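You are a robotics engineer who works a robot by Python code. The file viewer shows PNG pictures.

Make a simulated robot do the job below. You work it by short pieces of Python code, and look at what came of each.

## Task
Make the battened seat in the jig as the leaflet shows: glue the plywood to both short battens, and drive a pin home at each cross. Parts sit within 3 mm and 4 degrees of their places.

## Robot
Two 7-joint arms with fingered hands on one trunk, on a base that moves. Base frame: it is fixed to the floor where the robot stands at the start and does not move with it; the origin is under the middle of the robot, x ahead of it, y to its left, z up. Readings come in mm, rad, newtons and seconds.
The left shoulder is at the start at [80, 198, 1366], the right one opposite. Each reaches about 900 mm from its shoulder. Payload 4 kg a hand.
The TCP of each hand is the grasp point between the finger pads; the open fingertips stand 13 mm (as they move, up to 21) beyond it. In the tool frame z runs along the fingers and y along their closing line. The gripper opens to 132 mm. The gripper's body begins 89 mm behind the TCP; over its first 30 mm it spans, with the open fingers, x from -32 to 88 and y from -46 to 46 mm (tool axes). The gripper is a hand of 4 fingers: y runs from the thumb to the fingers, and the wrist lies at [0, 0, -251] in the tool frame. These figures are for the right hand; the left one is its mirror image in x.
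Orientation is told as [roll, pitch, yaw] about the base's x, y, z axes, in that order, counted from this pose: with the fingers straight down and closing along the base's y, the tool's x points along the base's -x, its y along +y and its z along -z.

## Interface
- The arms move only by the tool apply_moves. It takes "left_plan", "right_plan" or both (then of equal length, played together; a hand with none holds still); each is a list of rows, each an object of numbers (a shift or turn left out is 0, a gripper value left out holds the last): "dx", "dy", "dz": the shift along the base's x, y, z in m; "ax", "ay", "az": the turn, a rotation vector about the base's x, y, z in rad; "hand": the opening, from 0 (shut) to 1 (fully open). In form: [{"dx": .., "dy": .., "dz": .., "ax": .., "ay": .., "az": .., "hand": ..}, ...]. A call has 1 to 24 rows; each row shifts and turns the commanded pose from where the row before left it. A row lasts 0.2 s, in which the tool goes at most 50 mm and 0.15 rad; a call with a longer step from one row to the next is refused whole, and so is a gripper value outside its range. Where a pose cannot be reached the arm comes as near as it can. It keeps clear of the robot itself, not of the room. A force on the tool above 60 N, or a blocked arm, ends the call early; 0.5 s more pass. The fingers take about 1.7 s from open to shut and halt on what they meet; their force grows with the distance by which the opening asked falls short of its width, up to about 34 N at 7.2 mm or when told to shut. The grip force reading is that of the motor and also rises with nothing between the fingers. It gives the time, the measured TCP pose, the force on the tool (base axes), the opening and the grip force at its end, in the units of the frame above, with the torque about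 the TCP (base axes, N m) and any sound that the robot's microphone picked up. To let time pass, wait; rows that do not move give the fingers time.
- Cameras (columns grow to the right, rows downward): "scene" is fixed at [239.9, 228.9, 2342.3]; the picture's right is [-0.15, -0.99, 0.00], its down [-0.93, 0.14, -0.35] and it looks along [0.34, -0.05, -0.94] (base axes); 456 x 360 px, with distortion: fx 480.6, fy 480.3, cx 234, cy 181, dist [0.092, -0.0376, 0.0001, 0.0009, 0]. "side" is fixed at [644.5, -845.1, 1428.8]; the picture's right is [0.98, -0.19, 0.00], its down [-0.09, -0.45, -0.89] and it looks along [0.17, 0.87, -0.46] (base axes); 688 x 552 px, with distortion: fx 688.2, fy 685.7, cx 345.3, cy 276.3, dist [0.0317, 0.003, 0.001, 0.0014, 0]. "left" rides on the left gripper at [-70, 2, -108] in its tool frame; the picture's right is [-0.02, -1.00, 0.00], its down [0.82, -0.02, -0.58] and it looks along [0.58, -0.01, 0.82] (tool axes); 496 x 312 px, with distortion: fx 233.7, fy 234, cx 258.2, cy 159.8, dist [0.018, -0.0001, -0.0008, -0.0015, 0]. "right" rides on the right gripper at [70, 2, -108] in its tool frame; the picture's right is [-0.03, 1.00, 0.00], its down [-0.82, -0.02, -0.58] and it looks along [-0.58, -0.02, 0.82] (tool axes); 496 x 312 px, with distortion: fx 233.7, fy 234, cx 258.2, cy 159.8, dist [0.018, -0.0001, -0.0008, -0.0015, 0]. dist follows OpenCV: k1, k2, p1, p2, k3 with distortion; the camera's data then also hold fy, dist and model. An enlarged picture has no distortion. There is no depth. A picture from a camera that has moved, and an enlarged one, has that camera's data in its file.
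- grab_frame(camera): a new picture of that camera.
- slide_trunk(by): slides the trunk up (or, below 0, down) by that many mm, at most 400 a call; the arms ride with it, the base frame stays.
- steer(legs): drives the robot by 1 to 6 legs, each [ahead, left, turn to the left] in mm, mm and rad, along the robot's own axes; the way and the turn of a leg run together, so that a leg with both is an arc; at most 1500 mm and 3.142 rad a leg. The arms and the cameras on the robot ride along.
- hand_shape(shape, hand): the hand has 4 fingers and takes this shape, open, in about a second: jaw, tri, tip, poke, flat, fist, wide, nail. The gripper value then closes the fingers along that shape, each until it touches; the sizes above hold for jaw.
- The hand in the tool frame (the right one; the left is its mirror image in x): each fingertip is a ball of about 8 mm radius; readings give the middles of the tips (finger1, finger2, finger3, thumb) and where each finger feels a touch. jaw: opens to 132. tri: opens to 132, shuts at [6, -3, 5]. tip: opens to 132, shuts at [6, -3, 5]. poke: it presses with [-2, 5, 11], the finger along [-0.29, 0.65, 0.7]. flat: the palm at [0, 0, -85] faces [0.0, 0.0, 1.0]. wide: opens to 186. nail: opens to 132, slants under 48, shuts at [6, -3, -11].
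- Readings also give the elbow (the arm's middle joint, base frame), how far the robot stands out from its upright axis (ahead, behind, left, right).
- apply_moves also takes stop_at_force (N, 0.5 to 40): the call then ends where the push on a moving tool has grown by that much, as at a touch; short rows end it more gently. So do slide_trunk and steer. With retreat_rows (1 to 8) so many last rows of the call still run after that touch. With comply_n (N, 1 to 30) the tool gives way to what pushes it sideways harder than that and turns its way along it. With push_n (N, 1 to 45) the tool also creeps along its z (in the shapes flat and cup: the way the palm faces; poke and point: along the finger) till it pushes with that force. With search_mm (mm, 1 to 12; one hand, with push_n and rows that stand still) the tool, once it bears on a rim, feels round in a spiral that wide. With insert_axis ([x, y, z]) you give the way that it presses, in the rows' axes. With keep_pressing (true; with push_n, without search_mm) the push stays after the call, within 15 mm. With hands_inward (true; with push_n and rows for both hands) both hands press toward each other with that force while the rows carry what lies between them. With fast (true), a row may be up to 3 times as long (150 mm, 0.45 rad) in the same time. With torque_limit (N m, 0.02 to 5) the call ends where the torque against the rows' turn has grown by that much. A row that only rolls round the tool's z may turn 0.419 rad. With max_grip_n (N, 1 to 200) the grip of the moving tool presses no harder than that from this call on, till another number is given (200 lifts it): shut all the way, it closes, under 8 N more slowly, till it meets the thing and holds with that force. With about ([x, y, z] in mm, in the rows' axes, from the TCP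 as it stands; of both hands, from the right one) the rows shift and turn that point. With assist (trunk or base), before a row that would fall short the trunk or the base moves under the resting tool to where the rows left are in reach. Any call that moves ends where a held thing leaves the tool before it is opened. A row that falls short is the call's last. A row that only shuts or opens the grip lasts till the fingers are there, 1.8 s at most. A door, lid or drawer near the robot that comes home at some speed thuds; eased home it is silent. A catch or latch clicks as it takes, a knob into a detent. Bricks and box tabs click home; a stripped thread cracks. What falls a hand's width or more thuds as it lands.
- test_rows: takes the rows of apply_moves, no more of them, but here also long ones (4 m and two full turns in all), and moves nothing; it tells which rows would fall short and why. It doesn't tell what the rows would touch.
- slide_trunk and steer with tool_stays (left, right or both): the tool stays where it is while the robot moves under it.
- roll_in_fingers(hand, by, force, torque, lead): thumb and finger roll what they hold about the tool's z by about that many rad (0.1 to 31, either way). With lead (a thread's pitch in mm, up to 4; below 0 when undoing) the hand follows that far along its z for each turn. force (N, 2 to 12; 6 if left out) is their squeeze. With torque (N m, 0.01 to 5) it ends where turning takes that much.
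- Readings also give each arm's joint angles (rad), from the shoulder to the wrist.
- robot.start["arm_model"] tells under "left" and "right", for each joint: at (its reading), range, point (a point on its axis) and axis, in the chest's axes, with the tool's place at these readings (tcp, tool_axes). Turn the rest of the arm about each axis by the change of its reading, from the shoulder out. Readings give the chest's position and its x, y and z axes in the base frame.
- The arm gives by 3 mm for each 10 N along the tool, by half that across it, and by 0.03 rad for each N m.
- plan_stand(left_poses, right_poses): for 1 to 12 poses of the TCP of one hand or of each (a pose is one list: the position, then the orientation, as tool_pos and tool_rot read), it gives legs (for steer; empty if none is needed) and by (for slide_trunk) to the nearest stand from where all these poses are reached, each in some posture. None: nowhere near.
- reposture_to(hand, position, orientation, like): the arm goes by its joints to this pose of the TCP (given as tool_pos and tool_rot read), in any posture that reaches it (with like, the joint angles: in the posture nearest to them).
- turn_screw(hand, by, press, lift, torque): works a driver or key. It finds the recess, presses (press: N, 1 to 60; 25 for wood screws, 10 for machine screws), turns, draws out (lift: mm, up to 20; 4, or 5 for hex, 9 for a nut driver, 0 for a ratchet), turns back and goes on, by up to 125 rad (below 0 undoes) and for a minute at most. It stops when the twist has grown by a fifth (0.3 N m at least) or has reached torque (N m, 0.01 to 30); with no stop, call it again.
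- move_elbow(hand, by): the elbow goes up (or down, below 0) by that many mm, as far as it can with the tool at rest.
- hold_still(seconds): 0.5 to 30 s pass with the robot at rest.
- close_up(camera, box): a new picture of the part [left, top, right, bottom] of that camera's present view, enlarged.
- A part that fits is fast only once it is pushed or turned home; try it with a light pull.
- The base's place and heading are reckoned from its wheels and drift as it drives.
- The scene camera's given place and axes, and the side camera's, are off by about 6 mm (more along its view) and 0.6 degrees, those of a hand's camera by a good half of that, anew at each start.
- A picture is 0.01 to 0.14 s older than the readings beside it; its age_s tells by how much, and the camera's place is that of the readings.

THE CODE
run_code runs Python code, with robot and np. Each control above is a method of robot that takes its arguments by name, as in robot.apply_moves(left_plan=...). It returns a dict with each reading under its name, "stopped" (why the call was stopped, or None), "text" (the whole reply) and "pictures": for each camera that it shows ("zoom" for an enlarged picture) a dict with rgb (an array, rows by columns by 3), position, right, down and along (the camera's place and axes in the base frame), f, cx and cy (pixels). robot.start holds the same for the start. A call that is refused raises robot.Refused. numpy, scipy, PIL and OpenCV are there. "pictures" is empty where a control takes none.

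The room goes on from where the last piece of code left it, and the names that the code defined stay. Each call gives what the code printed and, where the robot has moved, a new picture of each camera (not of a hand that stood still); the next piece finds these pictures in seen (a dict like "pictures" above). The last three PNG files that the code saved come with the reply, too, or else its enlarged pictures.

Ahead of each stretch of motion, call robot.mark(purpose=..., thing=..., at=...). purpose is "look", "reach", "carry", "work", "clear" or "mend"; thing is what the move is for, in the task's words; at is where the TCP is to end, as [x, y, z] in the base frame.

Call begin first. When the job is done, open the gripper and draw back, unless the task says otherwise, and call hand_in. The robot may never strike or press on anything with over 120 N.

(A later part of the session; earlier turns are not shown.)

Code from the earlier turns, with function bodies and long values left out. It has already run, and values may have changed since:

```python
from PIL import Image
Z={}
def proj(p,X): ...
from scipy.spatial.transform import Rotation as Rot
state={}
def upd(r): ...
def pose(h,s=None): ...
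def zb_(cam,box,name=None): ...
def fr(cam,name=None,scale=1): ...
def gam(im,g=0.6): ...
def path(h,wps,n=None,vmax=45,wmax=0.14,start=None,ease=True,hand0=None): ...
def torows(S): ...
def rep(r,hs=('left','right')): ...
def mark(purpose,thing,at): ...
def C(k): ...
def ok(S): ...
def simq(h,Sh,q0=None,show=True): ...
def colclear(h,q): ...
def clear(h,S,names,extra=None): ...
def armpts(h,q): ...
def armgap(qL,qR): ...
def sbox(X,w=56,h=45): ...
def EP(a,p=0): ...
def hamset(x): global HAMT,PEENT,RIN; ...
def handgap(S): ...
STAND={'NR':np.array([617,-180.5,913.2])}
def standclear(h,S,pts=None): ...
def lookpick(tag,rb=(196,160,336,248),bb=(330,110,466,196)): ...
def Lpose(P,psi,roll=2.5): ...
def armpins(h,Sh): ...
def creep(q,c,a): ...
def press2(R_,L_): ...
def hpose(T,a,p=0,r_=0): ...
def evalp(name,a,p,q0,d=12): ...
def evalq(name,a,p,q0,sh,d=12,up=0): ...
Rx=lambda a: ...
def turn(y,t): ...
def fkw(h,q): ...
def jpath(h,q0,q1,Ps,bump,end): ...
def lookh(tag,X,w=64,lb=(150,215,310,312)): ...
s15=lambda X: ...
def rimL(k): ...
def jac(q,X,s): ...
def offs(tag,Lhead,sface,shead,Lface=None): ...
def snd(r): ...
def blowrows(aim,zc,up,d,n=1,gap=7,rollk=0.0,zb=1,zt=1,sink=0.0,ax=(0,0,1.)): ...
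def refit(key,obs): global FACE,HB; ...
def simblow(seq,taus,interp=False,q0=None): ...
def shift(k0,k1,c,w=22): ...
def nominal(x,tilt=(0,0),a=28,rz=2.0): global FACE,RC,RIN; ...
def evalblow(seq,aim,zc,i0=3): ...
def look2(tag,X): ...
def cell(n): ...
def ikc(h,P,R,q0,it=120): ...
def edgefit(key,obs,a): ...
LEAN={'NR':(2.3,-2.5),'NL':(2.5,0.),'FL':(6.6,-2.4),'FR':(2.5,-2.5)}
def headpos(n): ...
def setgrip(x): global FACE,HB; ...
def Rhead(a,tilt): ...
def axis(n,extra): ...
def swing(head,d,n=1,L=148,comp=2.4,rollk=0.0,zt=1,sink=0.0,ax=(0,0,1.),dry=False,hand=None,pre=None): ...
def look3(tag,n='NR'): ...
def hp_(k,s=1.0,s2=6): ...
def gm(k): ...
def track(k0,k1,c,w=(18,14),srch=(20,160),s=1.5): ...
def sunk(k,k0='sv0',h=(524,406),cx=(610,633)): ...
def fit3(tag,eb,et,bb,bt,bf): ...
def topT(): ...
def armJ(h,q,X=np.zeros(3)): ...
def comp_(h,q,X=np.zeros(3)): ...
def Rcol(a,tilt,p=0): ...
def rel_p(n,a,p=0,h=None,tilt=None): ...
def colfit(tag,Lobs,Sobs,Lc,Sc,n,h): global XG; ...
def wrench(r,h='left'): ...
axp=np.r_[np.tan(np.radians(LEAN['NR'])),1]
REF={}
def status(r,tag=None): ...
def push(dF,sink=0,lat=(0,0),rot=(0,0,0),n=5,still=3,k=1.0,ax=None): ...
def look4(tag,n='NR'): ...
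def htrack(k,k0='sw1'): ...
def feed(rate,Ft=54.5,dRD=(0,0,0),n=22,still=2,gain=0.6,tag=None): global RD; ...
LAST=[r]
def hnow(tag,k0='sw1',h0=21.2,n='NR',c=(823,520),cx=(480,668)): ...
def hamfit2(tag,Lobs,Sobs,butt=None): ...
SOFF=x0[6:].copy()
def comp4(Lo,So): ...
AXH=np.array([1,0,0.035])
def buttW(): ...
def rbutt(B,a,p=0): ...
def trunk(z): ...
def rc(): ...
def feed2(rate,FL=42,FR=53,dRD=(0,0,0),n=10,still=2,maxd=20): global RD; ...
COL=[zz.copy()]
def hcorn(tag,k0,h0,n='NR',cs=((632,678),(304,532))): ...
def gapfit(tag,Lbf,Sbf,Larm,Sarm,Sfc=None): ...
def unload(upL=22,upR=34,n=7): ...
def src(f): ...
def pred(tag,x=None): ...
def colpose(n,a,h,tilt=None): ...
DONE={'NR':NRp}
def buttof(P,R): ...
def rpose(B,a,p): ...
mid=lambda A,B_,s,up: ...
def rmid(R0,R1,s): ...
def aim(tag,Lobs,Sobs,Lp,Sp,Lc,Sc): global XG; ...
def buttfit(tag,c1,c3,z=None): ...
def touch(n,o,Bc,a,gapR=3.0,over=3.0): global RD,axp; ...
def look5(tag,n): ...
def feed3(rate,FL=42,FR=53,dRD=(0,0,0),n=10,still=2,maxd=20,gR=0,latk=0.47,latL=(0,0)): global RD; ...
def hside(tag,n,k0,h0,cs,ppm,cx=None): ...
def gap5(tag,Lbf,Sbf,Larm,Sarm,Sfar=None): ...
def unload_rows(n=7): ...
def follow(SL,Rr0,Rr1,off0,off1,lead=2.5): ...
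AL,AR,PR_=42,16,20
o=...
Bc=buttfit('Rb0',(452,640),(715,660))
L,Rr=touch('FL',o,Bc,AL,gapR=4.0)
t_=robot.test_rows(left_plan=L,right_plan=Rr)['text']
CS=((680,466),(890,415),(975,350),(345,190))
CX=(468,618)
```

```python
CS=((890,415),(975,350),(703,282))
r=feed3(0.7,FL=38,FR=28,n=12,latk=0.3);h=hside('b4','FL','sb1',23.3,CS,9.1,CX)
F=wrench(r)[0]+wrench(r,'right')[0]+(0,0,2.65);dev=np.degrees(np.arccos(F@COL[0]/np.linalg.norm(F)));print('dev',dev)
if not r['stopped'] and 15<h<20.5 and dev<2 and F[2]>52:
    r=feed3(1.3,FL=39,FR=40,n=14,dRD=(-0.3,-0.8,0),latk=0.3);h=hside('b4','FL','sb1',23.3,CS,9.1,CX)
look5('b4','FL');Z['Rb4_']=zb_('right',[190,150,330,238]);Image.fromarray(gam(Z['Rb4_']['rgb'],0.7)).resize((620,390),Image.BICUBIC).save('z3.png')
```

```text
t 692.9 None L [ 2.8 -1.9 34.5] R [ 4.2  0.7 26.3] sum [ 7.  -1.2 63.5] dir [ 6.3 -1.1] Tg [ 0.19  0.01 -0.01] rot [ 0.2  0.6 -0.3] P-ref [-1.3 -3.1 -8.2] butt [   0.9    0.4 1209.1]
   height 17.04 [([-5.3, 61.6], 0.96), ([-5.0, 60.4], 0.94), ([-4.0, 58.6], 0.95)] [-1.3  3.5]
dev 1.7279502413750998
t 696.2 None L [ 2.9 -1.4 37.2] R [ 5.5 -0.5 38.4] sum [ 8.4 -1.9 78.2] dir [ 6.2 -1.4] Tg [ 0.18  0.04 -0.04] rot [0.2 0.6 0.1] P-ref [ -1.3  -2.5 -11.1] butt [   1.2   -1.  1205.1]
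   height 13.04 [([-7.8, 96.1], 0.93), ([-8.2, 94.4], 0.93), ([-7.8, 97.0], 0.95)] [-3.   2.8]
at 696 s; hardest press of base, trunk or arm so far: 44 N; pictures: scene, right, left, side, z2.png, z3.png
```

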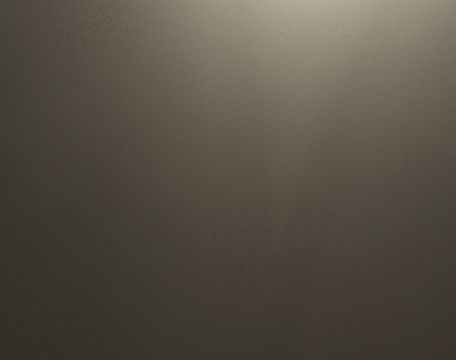

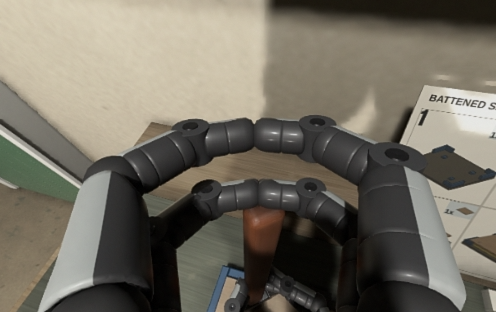

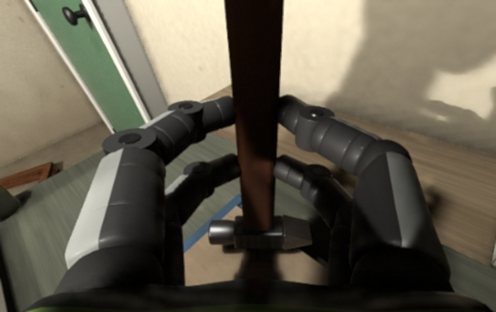

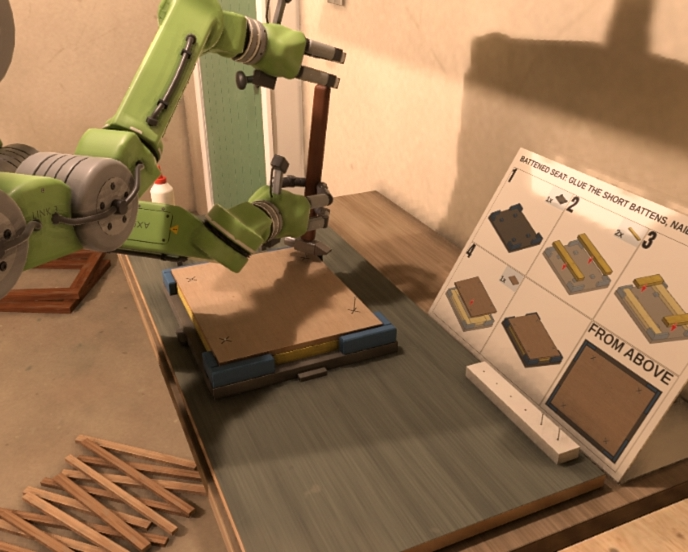

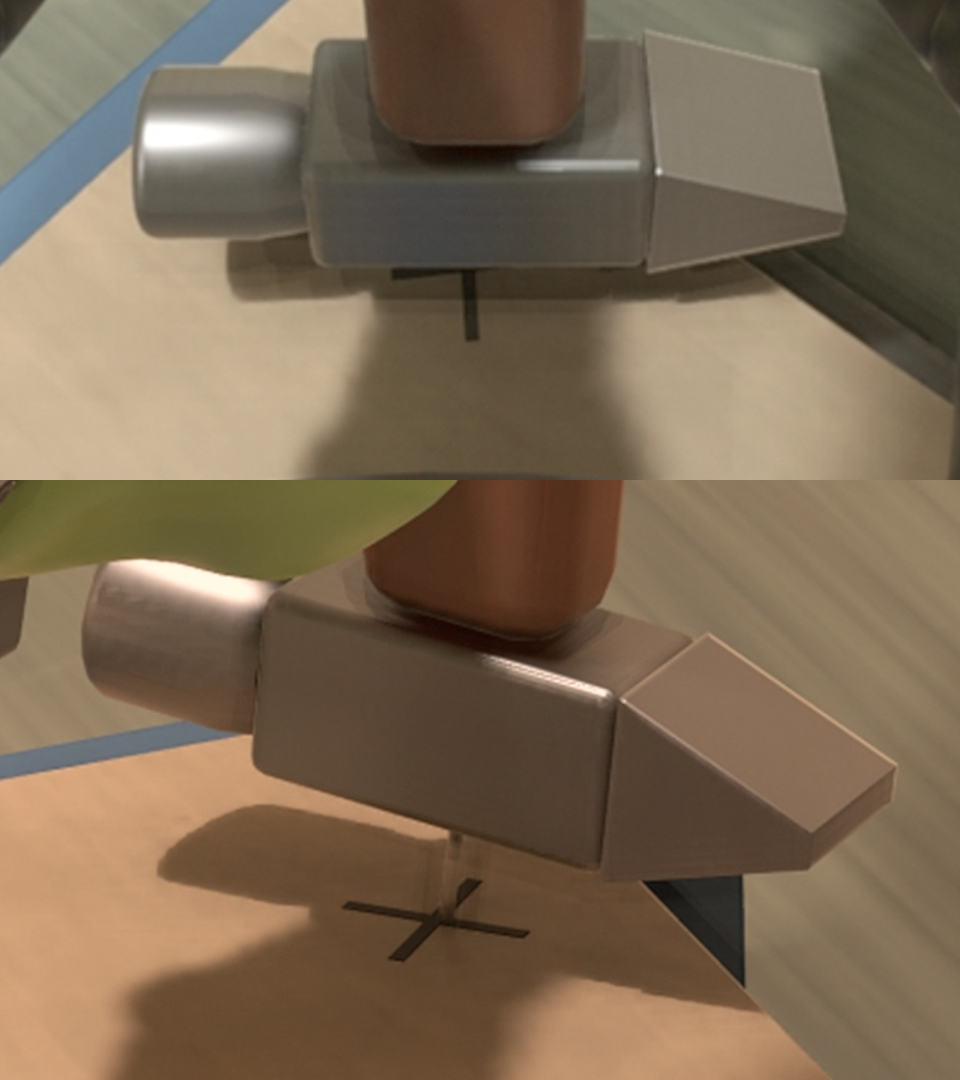

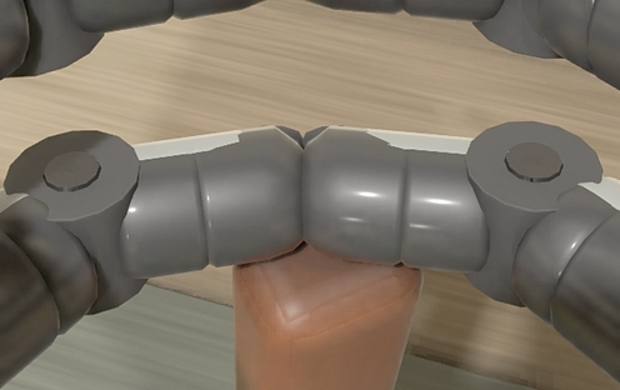

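```python
CS=((882,511),(967,445),(695,378),(330,440))
r=feed3(1.0,FL=41,FR=47,n=16,dRD=(-0.7,-1.9,0),latk=0.4);h=hside('b5','FL','sb4',13.0,CS,9.1)
F=wrench(r)[0]+wrench(r,'right')[0]+(0,0,2.65);dev=np.degrees(np.arccos(F@COL[0]/np.linalg.norm(F)));print('dev',dev)
if not r['stopped'] and 7<h<12.5 and dev<2.2:
    r=feed3(0.7,FL=42,FR=51,n=20,dRD=(-0.8,-2.1,0),latk=0.47);h=hside('b5','FL','sb4',13.0,CS,9.1)
look5('b5','FL');Z['Rb5_']=zb_('right',[190,150,330,238]);Image.fromarray(gam(Z['Rb5_']['rgb'],0.7)).resize((620,390),Image.BICUBIC).save('z3.png')
```

```text
t 700.0 None L [ 3.8 -2.1 40.2] R [ 4.4 -0.5 47.1] sum [ 8.2 -2.7 89.9] dir [ 5.3 -1.7] Tg [0.15 0.04 0.01] rot [-0.   0.3 -0.1] P-ref [ -1.9  -2.7 -16.8] butt [   1.3   -1.3 1201.1]
   height 9.55 [([-13.5, 28.5], 0.97), ([-12.2, 25.8], 0.96), ([-15.7, 34.2], 0.81), ([-9.4, 44.6], 0.6)] [0. 0.]
dev 0.9440770999574949
t 706.3 None L [ 0.4  0.5 33.8] R [ 4.2 -1.5 52.6] sum [ 4.7 -1.  89.1] dir [ 3.  -0.6] Tg [-0.    0.01  0.04] rot [0.1 0.3 0.1] P-ref [ -2.4  -2.6 -21.7] butt [   0.1    1.3 1199.4]
   height 7.17 [([-27.5, 47.0], 0.88), ([-24.4, 41.7], 0.89), ([-31.9, 59.0], 0.73), ([-20.7, 82.6], 0.73)] [0. 0.]
at 711 s; hardest press of base, trunk or arm so far: 44 N; pictures: scene, right, left, side, z2.png, z3.png
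```

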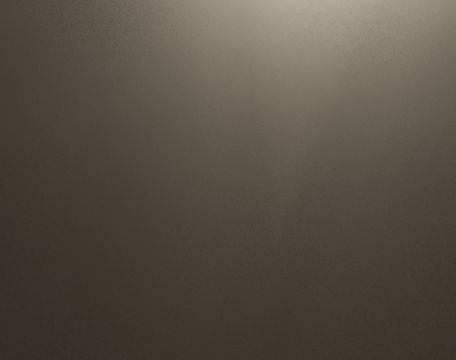

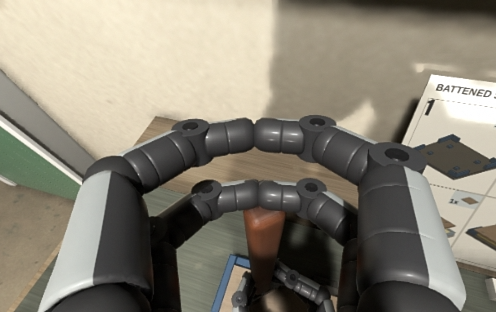

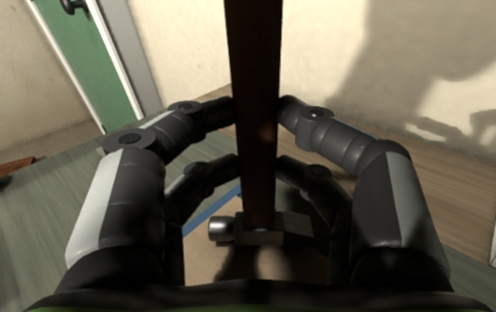

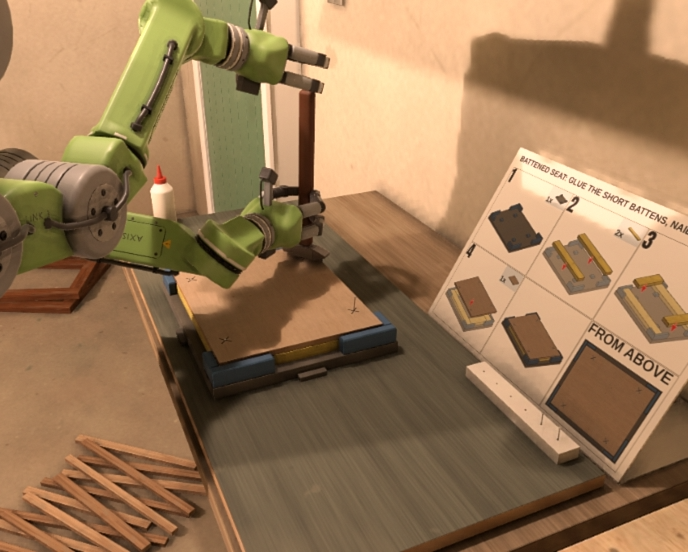

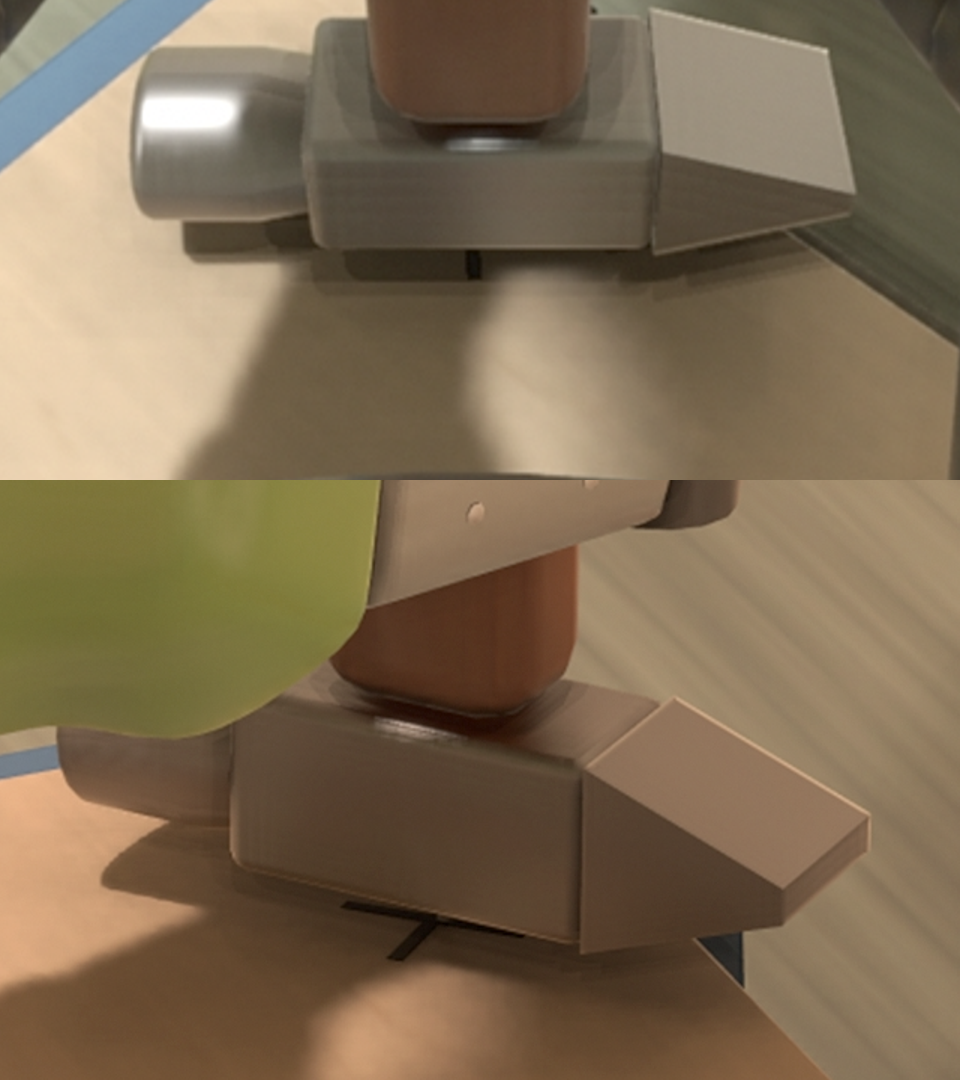

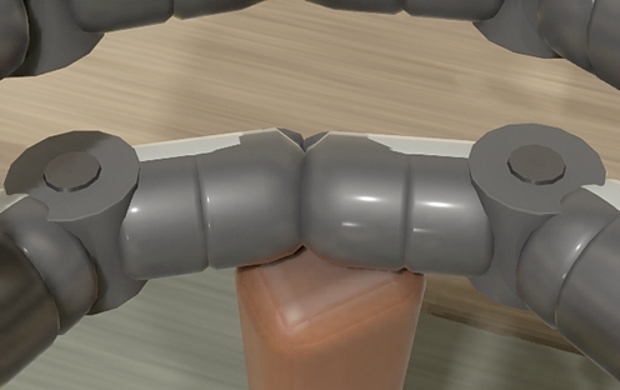

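```python
gap5('b1',(657,292),(610,786),(487,402),(400,957))
gap5('b4',(648,273),(603,881),(473,340),(398,960))
gap5('b5',(656,254),(583,953),(475,278),(396,960))
def fit5(tag,Lo,So): return hamfit2(tag,{k:(u+200,v+120) for k,(u,v) in Lo.items()},{k:(u+72,v-320) for k,(u,v) in So.items()})
x=fit5('b5',dict(eb=(827,49),bb=(651,9),bt=(662,155),et=(855,193),bf=(656,254)),dict(eb=(869,816),bb=(675,697),bt=(585,769),et=(783,890),bf=(583,953)))
P,R=pose('left');Rw=R@Rot.from_rotvec(x[:3]).as_matrix();print('handle',np.degrees(-(Rw@AXH)[:2]),'COL',np.degrees(COL[0][:2]))
g=robot.grab_frame(camera='side');print([k for k in g if k!='pictures'],g['text'][:300])
print(armgap(np.array(state['left_joint angles']),np.array(state['right_joint angles'])),state['left_touch'],state['left_grasp_force'])
```

```text
b1 bf [822.3  -8.9 936.2] [0.1, 0.1] arm end [806.    7.4 913.8] [0.2, 0.2] bf above wood 22.37
b4 bf [821.6  -8.  925.6] [0.1, 0.1] arm end [806.2   8.6 912.9] [0.2, 0.2] bf above wood 12.67
b5 bf [819.9  -8.9 919. ] [1.1, 1.1] arm end [806.5   8.  913.4] [1.0, 1.0] bf above wood 5.53
rot [-1.2 -1.5 -1.8] t [-20.7   0.5   0.1] side off [-1.6  0.6 -1.6] res 1.9 column tilt [ 3.4 -0.3] top [813.8  12.5 920. ]
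handle [ 1.94 -1.65] COL [ 2.19 -0.89]
['stopped', 'text', 'taken'] taken
69.55239403449818 [[-18.7, 13.9, 4.2], [18.1, 12.1, 4.6], [18.9, -11.6, 3.9], [-20.2, -10.5, 4.4]] 33.8
at 714 s; hardest press of base, trunk or arm so far: 44 N; pictures: none, as the robot has not moved
```

```python
CS=((855,570),(941,497),(655,633),(310,540))
r=feed3(0.6,FL=41,FR=53,n=20,dRD=(-0.9,-1.6,0),latk=0.47);h=hside('b6','FL','sb5',6.2,CS,9.1)
if not r['stopped'] and h>1.8:
    r=feed3(0.55,FL=42,FR=52,n=20,latk=0.47);h=hside('b6','FL','sb5',6.2,CS,9.1)
look5('b6','FL')
```

```text
t 721.4 None L [ 2.  -0.2 26.6] R [ 1.7  0.2 47. ] sum [ 3.7 -0.1 76.3] dir [ 2.8 -0.1] Tg [ 0.05 -0.02  0.01] rot [-0.1  0.8 -0.3] P-ref [ -3.8  -1.  -33.6] butt [   1.5    1.7 1194. ]
   height 2.38 [([-22.9, 33.2], 0.98), ([-20.8, 31.4], 0.95), ([-18.4, 36.3], 0.82), ([-16.4, 42.3], 0.86)] [0. 0.]
t 727.6 None L [-0.9 -0.6 42.7] R [ 2.4  0.  55.2] sum [  1.5  -0.6 100.6] dir [ 0.8 -0.3] Tg [ 0.07  0.06 -0.01] rot [ 0.1  0.9 -0.1] P-ref [ -2.7  -1.5 -34.7] butt [   1.3   -1.3 1194.6]
   height 2.17 [([-23.1, 35.6], 0.96), ([-22.1, 33.1], 0.94), ([-19.7, 37.8], 0.81), ([-18.2, 43.4], 0.89)] [0. 0.]
at 728 s; hardest press of base, trunk or arm so far: 44 N; pictures: scene, right, left, side, z2.png
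```

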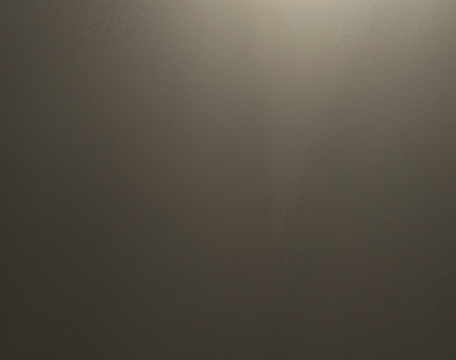

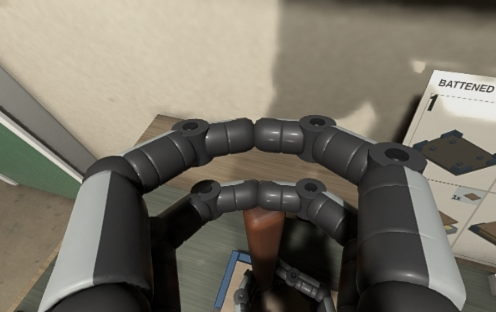

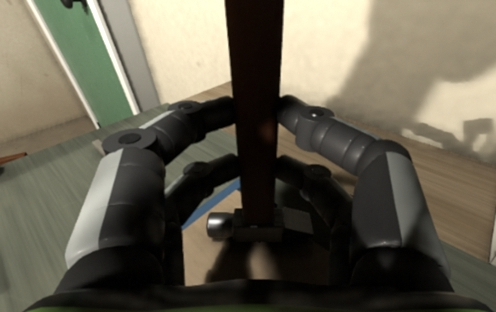

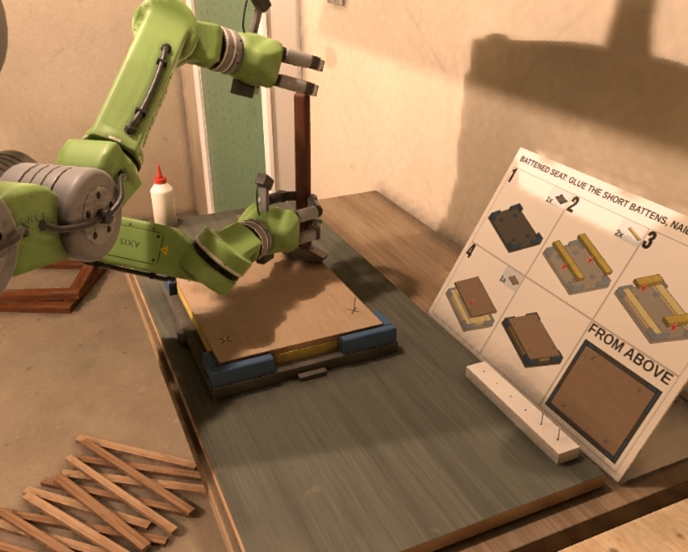

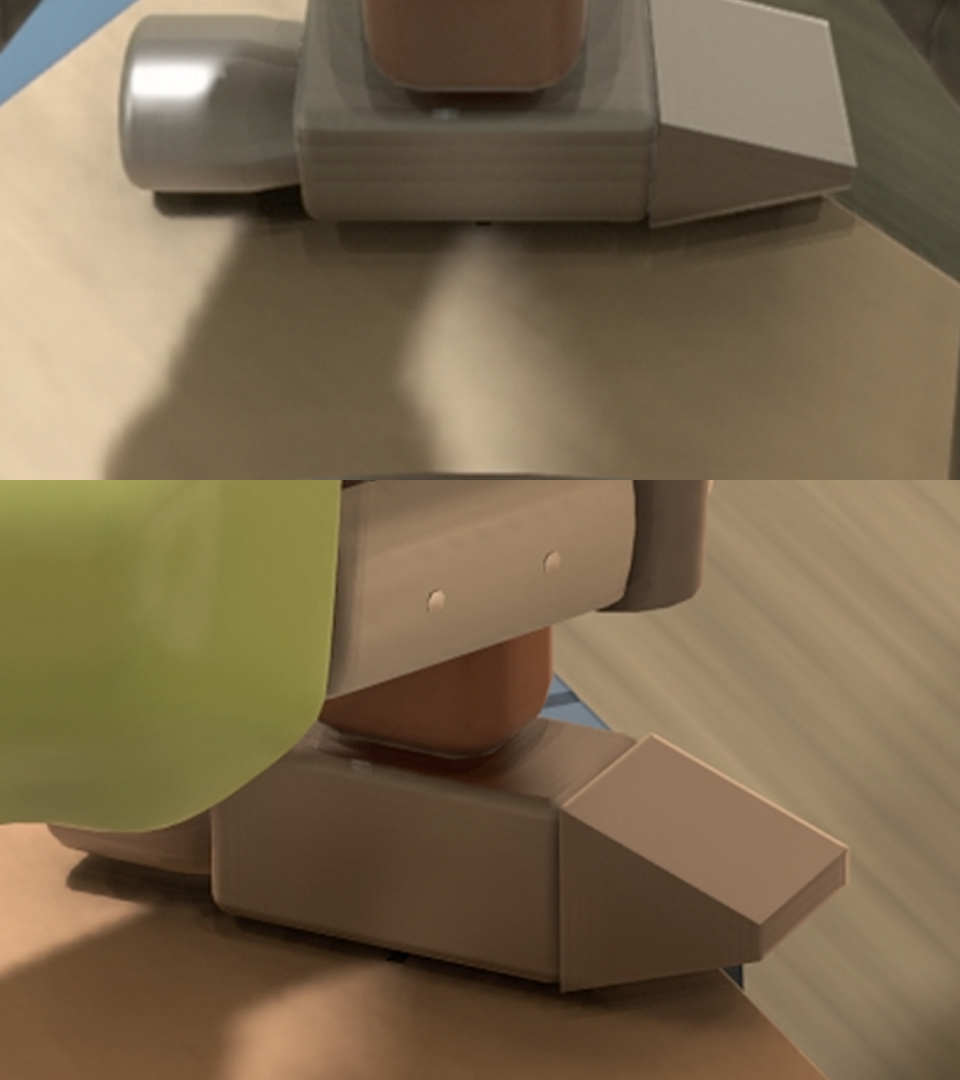

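```python
gap5('b6',(651,227),(561,992),(483,225),(395,961))
x=fit5('b6',dict(eb=(828,21),bt=(659,124),et=(856,165),bf=(651,227)),dict(eb=(847,849),bb=(651,734),bt=(562,808),et=(760,924),bf=(561,992)))
P,R=pose('left');Rw=R@Rot.from_rotvec(x[:3]).as_matrix();print('handle',np.degrees(-(Rw@AXH)[:2]),'COL',np.degrees(COL[0][:2]),P)
```

```text
b6 bf [817.5  -7.6 914.4] [0.7, 0.7] arm end [805.9   7.8 913.4] [0.6, 0.6] bf above wood 1.00
rot [-1.2 -1.3 -1.3] t [-27.    0.7  -0.1] side off [-0.9  0.7 -0.8] res 1.63 column tilt [2.8 0.5] top [811.4  13.9 914.4]
handle [ 1.39 -0.86] COL [0.59 0.01] [ 808.96    9.9  1005.6 ]
at 728 s; hardest press of base, trunk or arm so far: 44 N; pictures: none, as the robot has not moved
```

```python
XG=np.r_[np.radians([-1.3,-1.0,-1.5]),-25.2,0.4,0.1];setgrip(XG)
DONE['FL']=STAND.pop('FL');STAND['FR']=STAND['FR']+(-0.8,-2.3,0)
AL,AR,PR_=27,2,17
Pl,Rl=colpose('FR',AL,23.4+20)
P0,R0=pose('left');P0=P0+(0,0,1.0);Pr0,Rr0=pose('right');rc0=rc()+(0,0,3.5)
SL=path('left',[(P0+(0,-3,20),R0),(mid(P0,Pl,0.45,28),rmid(R0,Rl,0.45)),(Pl,Rl)],n=12,hand0=0.0,start=(P0,R0),vmax=30,wmax=0.1)
SR=follow(SL,Rr0,EP(AR,PR_),rc0-buttof(P0,R0),np.array([0,1.5,16.]),lead=12)
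S={'left':SL,'right':SR};QL=simq('left',SL);QR=simq('right',SR)
ag=[round(armgap(a,b)) for a,b in zip(QL,QR)];cl=min(round(colclear('left',q)) for q in QL),min(round(colclear('right',q)) for q in QR);print('col',cl,'arms',ag,'hands',handgap(S))
print([np.round(s[0]+s[1]@topT()).tolist() for s in SL]);sc=standclear('left',SL);print('pins',sc,clear('left',SL,['leaf','top'],HAMT),clear('right',SR,['leaf']))
print('left arm lowest',min((armpts('left',q)[:,2]-armpts('left',q)[:,3]).min() for q in QL))
Lu,Ru=unload_rows()
if min(ag)>45 and min(cl)>30 and sc.min()>12 and ok(S):
    mark('carry','hammer from the driven far left pin to the far right pin',Pl)
    r=upd(robot.apply_moves(left_plan=Lu+torows(SL),right_plan=Ru+torows(SR)));LAST[0]=r;rep(r);print(np.round(pose('left')[0]-Pl,1),np.round(rc()-buttW(),1))
    lookh('c0',STAND['FR']+(0,0,32),w=66,lb=(160,185,340,294));pred('c0')
    for nm,X in(('cross',STAND['FR']),('head',headpos('FR'))): print(nm,np.round((proj(C('Lc0'),X)+0.5)*2.5),np.round((proj(C('sc0'),X+SOFF)+0.5)*1.5))
```

```text
left end [-0.97, -0.25, 1.09, 0.69, -0.97, -1.71, -2.67] min [-0.97, -0.63, 1.09, 0.69, -1.06, -1.71, -2.7] max [-0.62, -0.25, 1.21, 0.93, -0.97, -1.59, -2.6] err 0.001
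right end [-0.55, -0.63, 1.55, 1.43, 2.21, 1.4, -1.59] min [-0.89, -0.63, 1.34, 0.99, 2.09, 1.3, -1.59] max [-0.55, -0.16, 1.55, 1.43, 2.21, 1.45, -1.37] err 0.0
col (95, 96) arms [76, 78, 79, 75, 72, 69, 66, 63, 61, 59, 57, 56, 55] hands [-6  0  6  6  6  6  6  6  6  6  6  6  6]
[[811.0, 14.0, 914.0], [811.0, 13.0, 924.0], [811.0, 6.0, 940.0], [811.0, -14.0, 950.0], [811.0, -35.0, 956.0], [811.0, -57.0, 960.0], [812.0, -78.0, 961.0], [812.0, -100.0, 961.0], [812.0, -122.0, 961.0], [812.0, -144.0, 960.0], [813.0, -166.0, 959.0], [813.0, -181.0, 957.0], [813.0, -188.0, 957.0]]
pins [119 123 126 118 108  94  74  55  38  28  19  17  16] {'leaf': array([188, 190, 190, 180, 169, 159, 151, 145, 141, 141, 140, 140, 139]), 'top': array([-1,  8, 25, 35, 40, 44, 45, 45, 45, 44, 43, 41, 41])} {'leaf': array([310, 317, 322, 317, 311, 306, 301, 296, 294, 291, 289, 288, 287])}
left arm lowest 965.1530930668783
t 732.6 stopped None
left [ 813.11 -193.97 1049.6 ] rpy [ 45.09 -84.8  -19.  ] F [-0.63 -0.05 -2.7 ] T [-0.02, 0.01, -0.01] gap 20.9 grip 33.7 q [-0.997, -0.272, 1.11, 0.702, -0.972, -1.751, -2.641]
right [ 846.71 -194.35 1269.8 ] rpy [   0.57   70.82 -177.36] F [ 0.66 -0.27  0.4 ] T [0.03, -0.03, 0.0] gap 0.3 grip 5.5 q [-0.569, -0.625, 1.534, 1.506, 2.176, 1.508, -1.655]
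  > left_touch: [[-18.7, 13.1, 4.3], [18.7, 11.9, 3.6], [18.5, -11.6, 3.9], [-18.6, -11.3, 3.8]]
  > left joints allow a turn about the tool's z of: [0.524, -5.76]
  > right joints allow a turn about the tool's z of: [3.84, -1.396]
  > hardest press of base, trunk or arm so far: 44 N
  > stops so far: 3
[0.5 0.4 0.5] [ 0.9  1.1 12.2]
eb [1031.  223.] [1017.  311.]
bb [852. 178.] [824. 151.]
bt [866. 321.] [694. 227.]
et [1061.  365.] [889. 390.]
bf [856. 427.] [688. 428.]
cross [655. 565.] [511. 726.]
head [657. 469.] [526. 512.]
at 733 s; hardest press of base, trunk or arm so far: 44 N; pictures: scene, right, left, side, z2.png, z3.png
```

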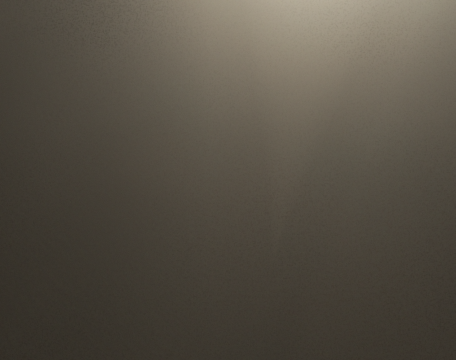

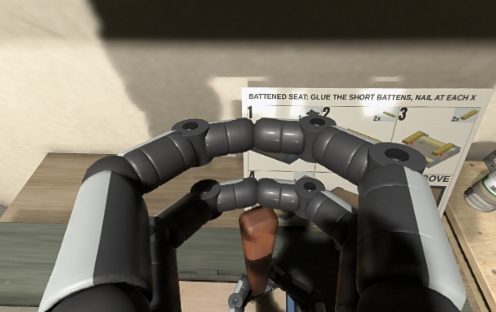

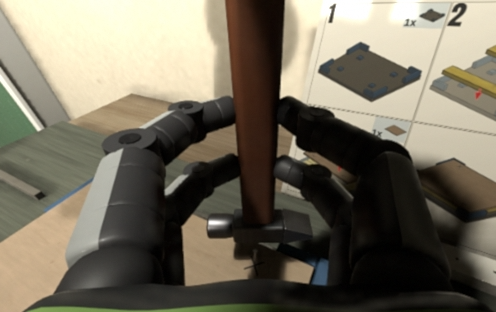

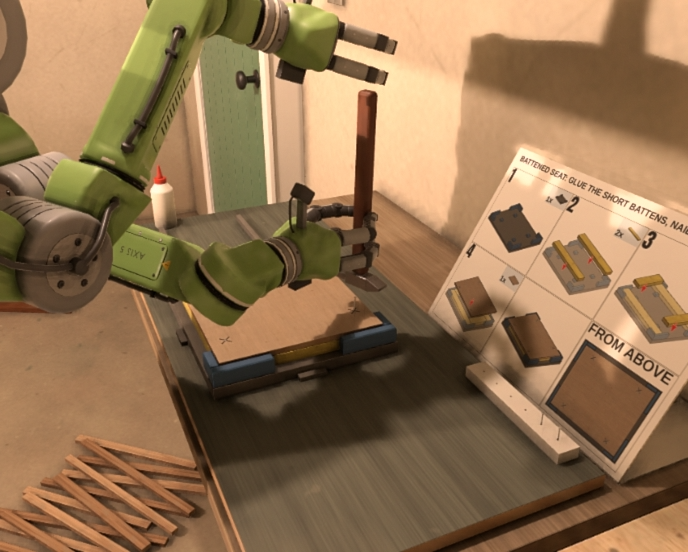

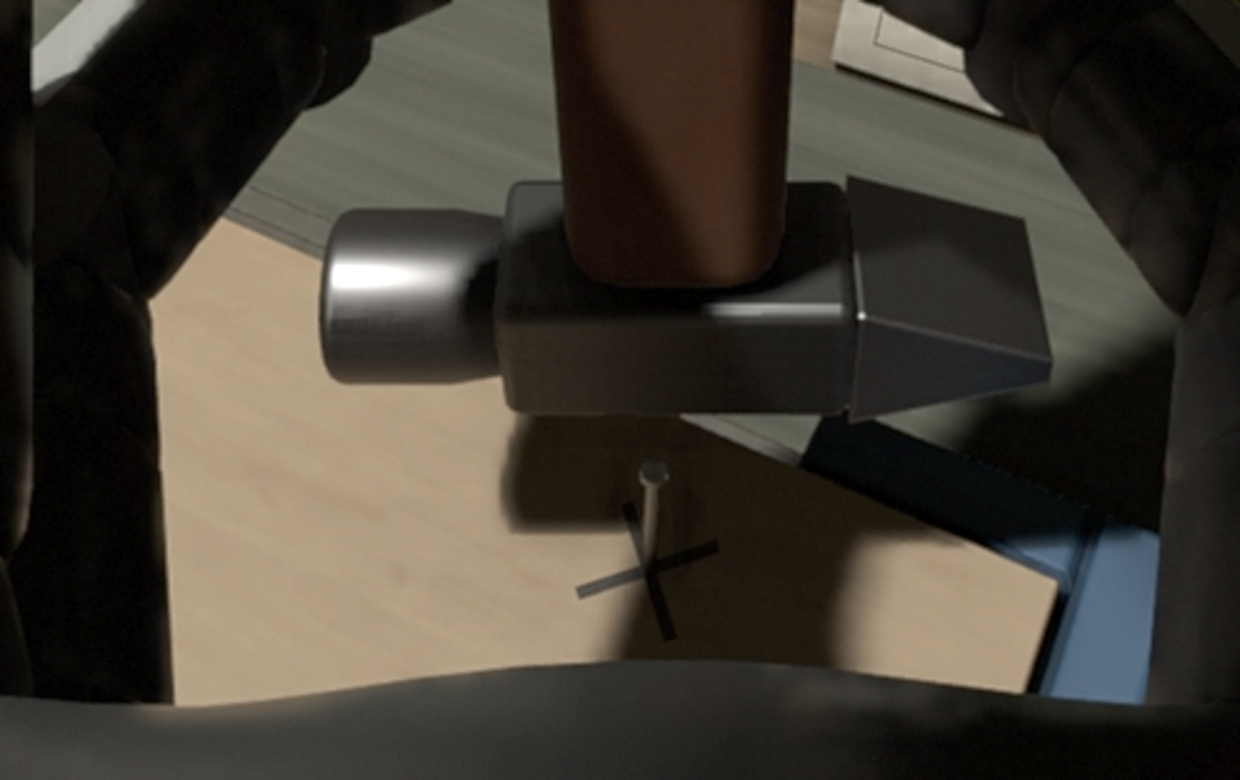

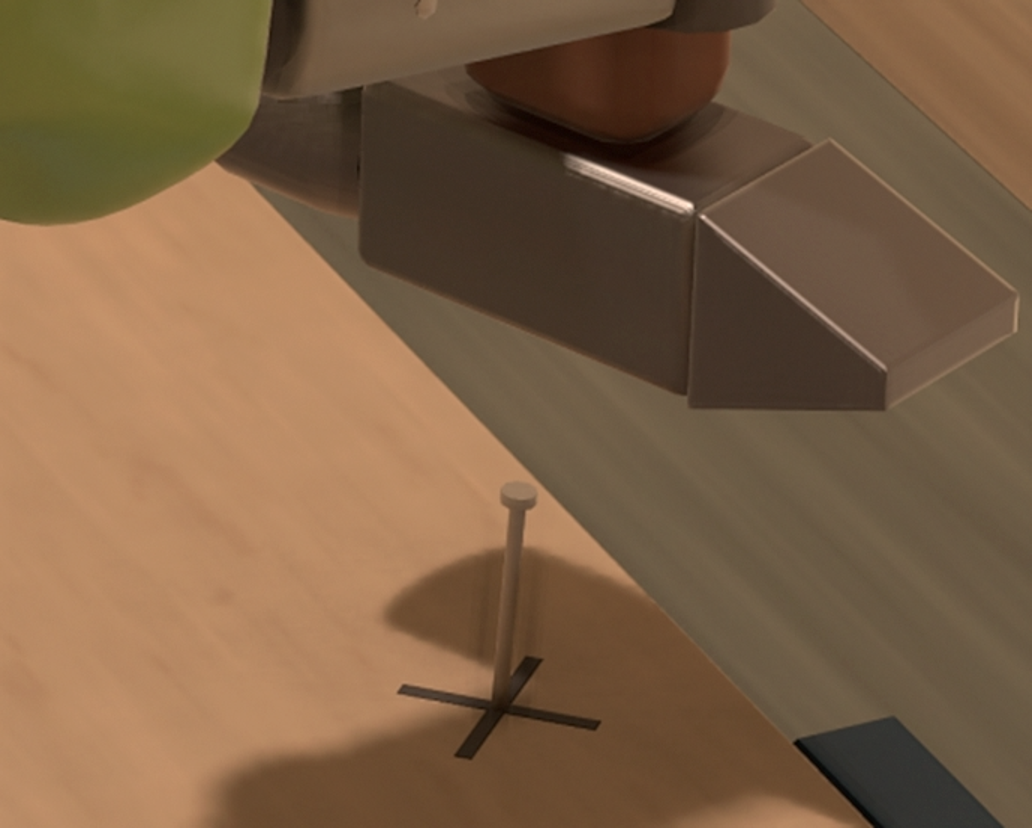

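```python
o=aim('c0',dict(eb=(1025,219),bb=(848,175),bt=(861,316),et=(1052,360),bf=(852,423)),dict(eb=(1018,294),bb=(829,140),bt=(702,214),et=(888,372),bf=(690,407)),(654,472),(519,491),(648,569),(499,707))
Z['Rc0']=zb_('right',[190,150,330,238]);Image.fromarray(gam(Z['Rc0']['rgb'],0.7)).resize((1240,780),Image.BICUBIC).save('z2.png')
for cam in('left','right'): print(cam,proj(C(fr(cam)),DONE['FL']))
print(armgap(np.array(state['left_joint angles']),np.array(state['right_joint angles'])))
```

```text
rot [-1.3 -1.2 -1.1] t [-25.3   0.3   0.4] side off [ 0.1  0.8 -0.3] res 2.03 column tilt [ 3.3 -1.1] top [ 815.7 -188.9  956.9]
top [ 815.4 -188.9  957.2] pin head [ 810.7 -188.   938.2] [0.1, 0.1] foot [ 809.6 -186.4  914.5] [0.2, 0.2] height 23.8 lean [ 2.8 -3.9]
head - top [ -4.7   0.9 -19. ] in hammer axes [19.2  2.1 -3. ] handle tilt [ 1.5 -2.1]
left [111.67 196.22]
right [138.44 293.95]
50.02758917209093
at 733 s; hardest press of base, trunk or arm so far: 44 N; pictures: z2.png
```

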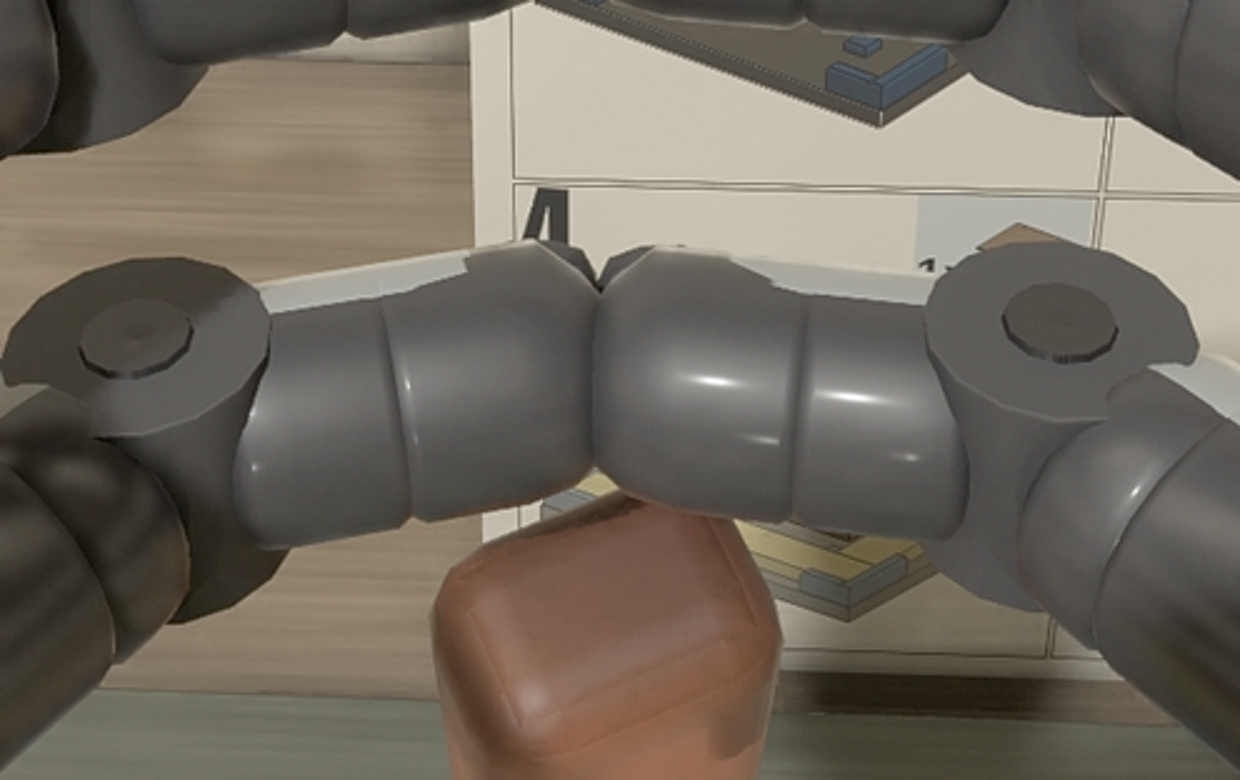

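```python
Bc=buttfit('Rc0',(468,600),(735,628))
LEAN['FR']=(2.7,-3.3)
L,Rr=touch('FR',o,Bc,AL,gapR=3.0)
t_=robot.test_rows(left_plan=L,right_plan=Rr)['text'];print(t_[:60])
def look6(tag,n):
    Z['L'+tag]=zb_('left',[160,185,340,294]);Z['s'+tag]=zb_('side',sbox(STAND[n]+(0,0,20),60,48))
    a=np.array(Image.fromarray(gam(Z['L'+tag]['rgb'],0.75)).resize((1240,780),Image.BICUBIC))[120:600,200:1160]
    b=np.array(Image.fromarray(gam(Z['s'+tag]['rgb'],0.8)).resize((1032,828),Image.BICUBIC))[160:760,72:1032]
    Image.fromarray(np.vstack([a,b])).save('z2.png')
    Z['R'+tag]=zb_('right',[190,150,330,238]);Image.fromarray(gam(Z['R'+tag]['rgb'],0.7)).resize((620,390),Image.BICUBIC).save('z3.png')
if t_.startswith('every row'):
    mark('work','drive the far right pin home by a steady push with the hammer',REF['P']-axp*22)
    r=upd(robot.apply_moves(left_plan=L,right_plan=Rr));LAST[0]=r;status(r);print('right',wrench(r,'right')[0],rc()-np.r_[REF['B'],buttW()[2]],state['left_joint angles'],state['right_joint angles'],armgap(np.array(state['left_joint angles']),np.array(state['right_joint angles'])))
    look6('c1','FR')
```

```text
butt by right camera [ 822.9 -194.5 1236.3] diag 18.3 by left [ 825.4 -197.7 1237.3] rc [ 825.9 -195.5 1249.5]
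turn [1.18 1.13 0.01] left [ -4.7   0.9 -19. ] right [ -2.   -4.  -29.6]
every row is in reach
left fingertips at the last pose, as n
t 734.8 None F [ 0.5 -0.3  4.7] dir deg [ 4.1 -2.6] Tgrip [ 0.01 -0.05 -0.02] rot err [-0.06  0.09 -0.27] P-ref [ 0.1  0.3 -1.3] gap 20.9 grip 34.4
right [ 0.15 -0.09 -0.23] [-0.73  0.09  4.59] [-1.004, -0.244, 1.072, 0.648, -0.965, -1.756, -2.601] [-0.56, -0.654, 1.424, 1.581, 2.203, 1.433, -1.597] 51.68370942217777
at 735 s; hardest press of base, trunk or arm so far: 44 N; pictures: scene, right, left, side, z2.png, z3.png
```

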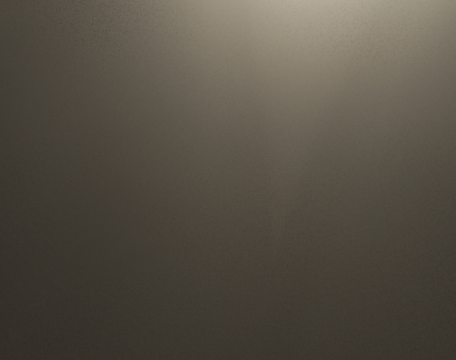

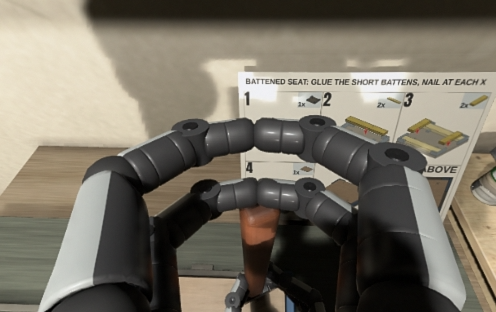

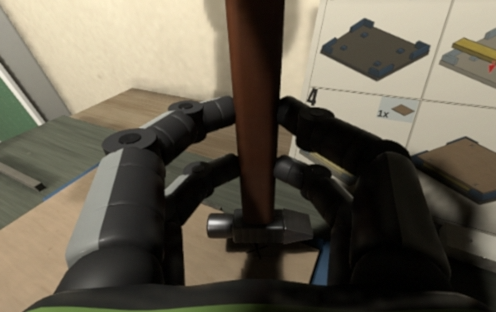

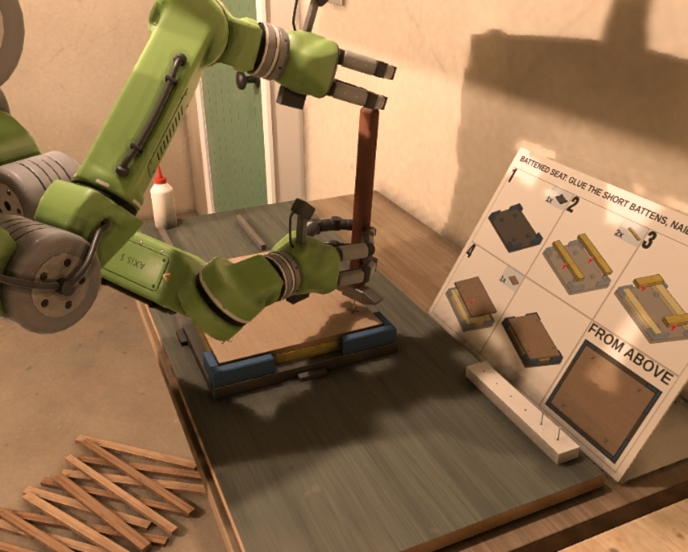

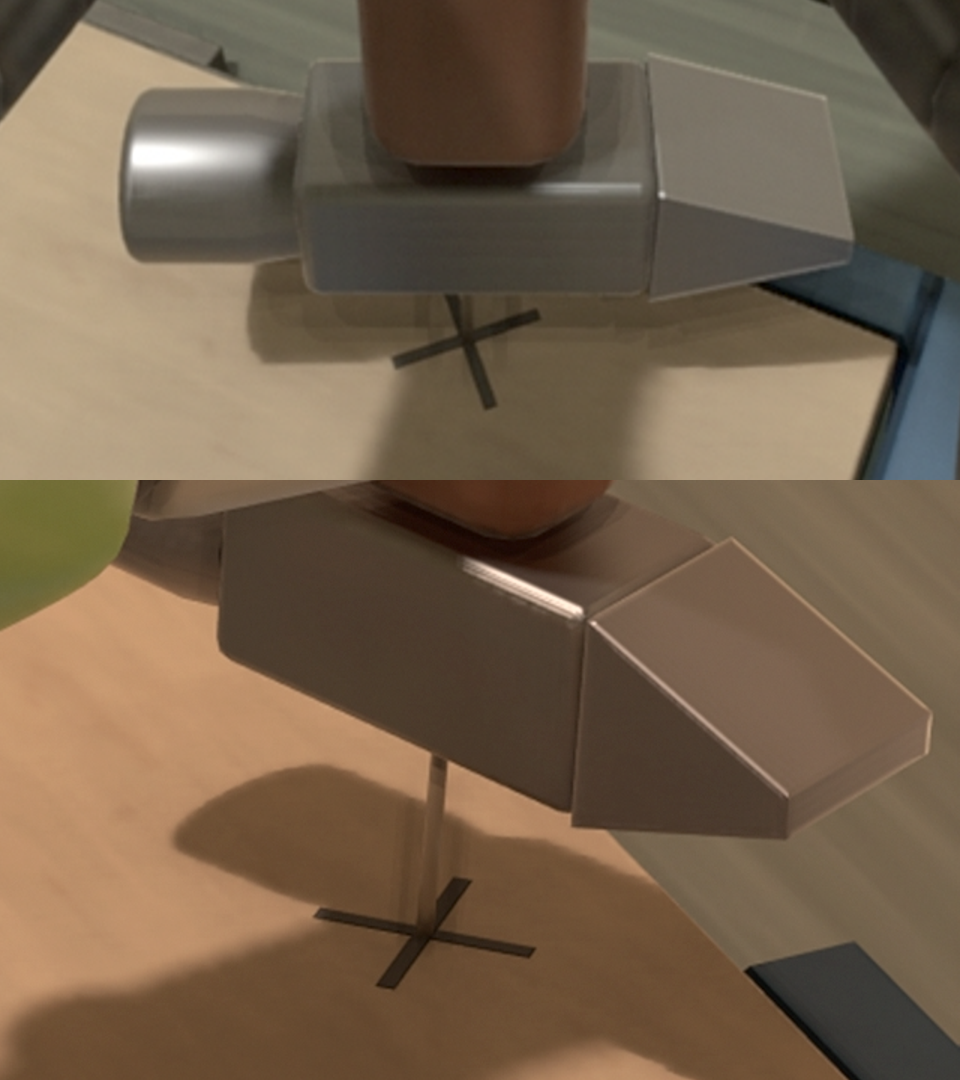

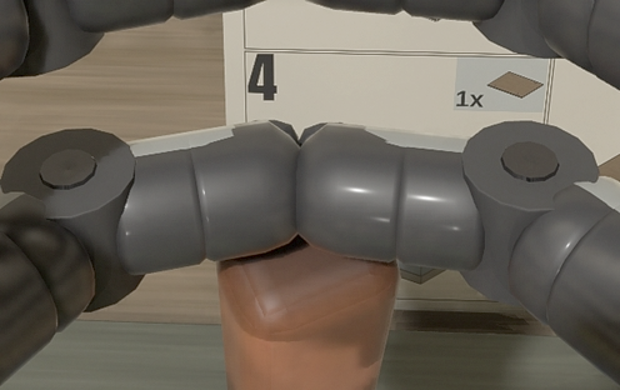

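```python
REF['B']=REF['B']+(-1.5,-0.5)
r=feed3(0,FL=23,FR=0,n=5,gR=3.0,latk=0);print(np.round(rc()-buttW(),1))
look6('c2','FR')
```

```text
t 736.5 None L [ 2.  -1.8 21.2] R [-0.4  0.2  1.9] sum [ 1.6 -1.6 25.8] dir [ 3.6 -3.6] Tg [-0.03  0.02 -0.01] rot [ 0.2 -0.3 -0.1] P-ref [-0.9  0.7 -1.9] butt [  -2.3    1.2 1216.5]
[-4.5  3.7  0.5]
at 737 s; hardest press of base, trunk or arm so far: 44 N; pictures: scene, right, left, side, z2.png, z3.png
```

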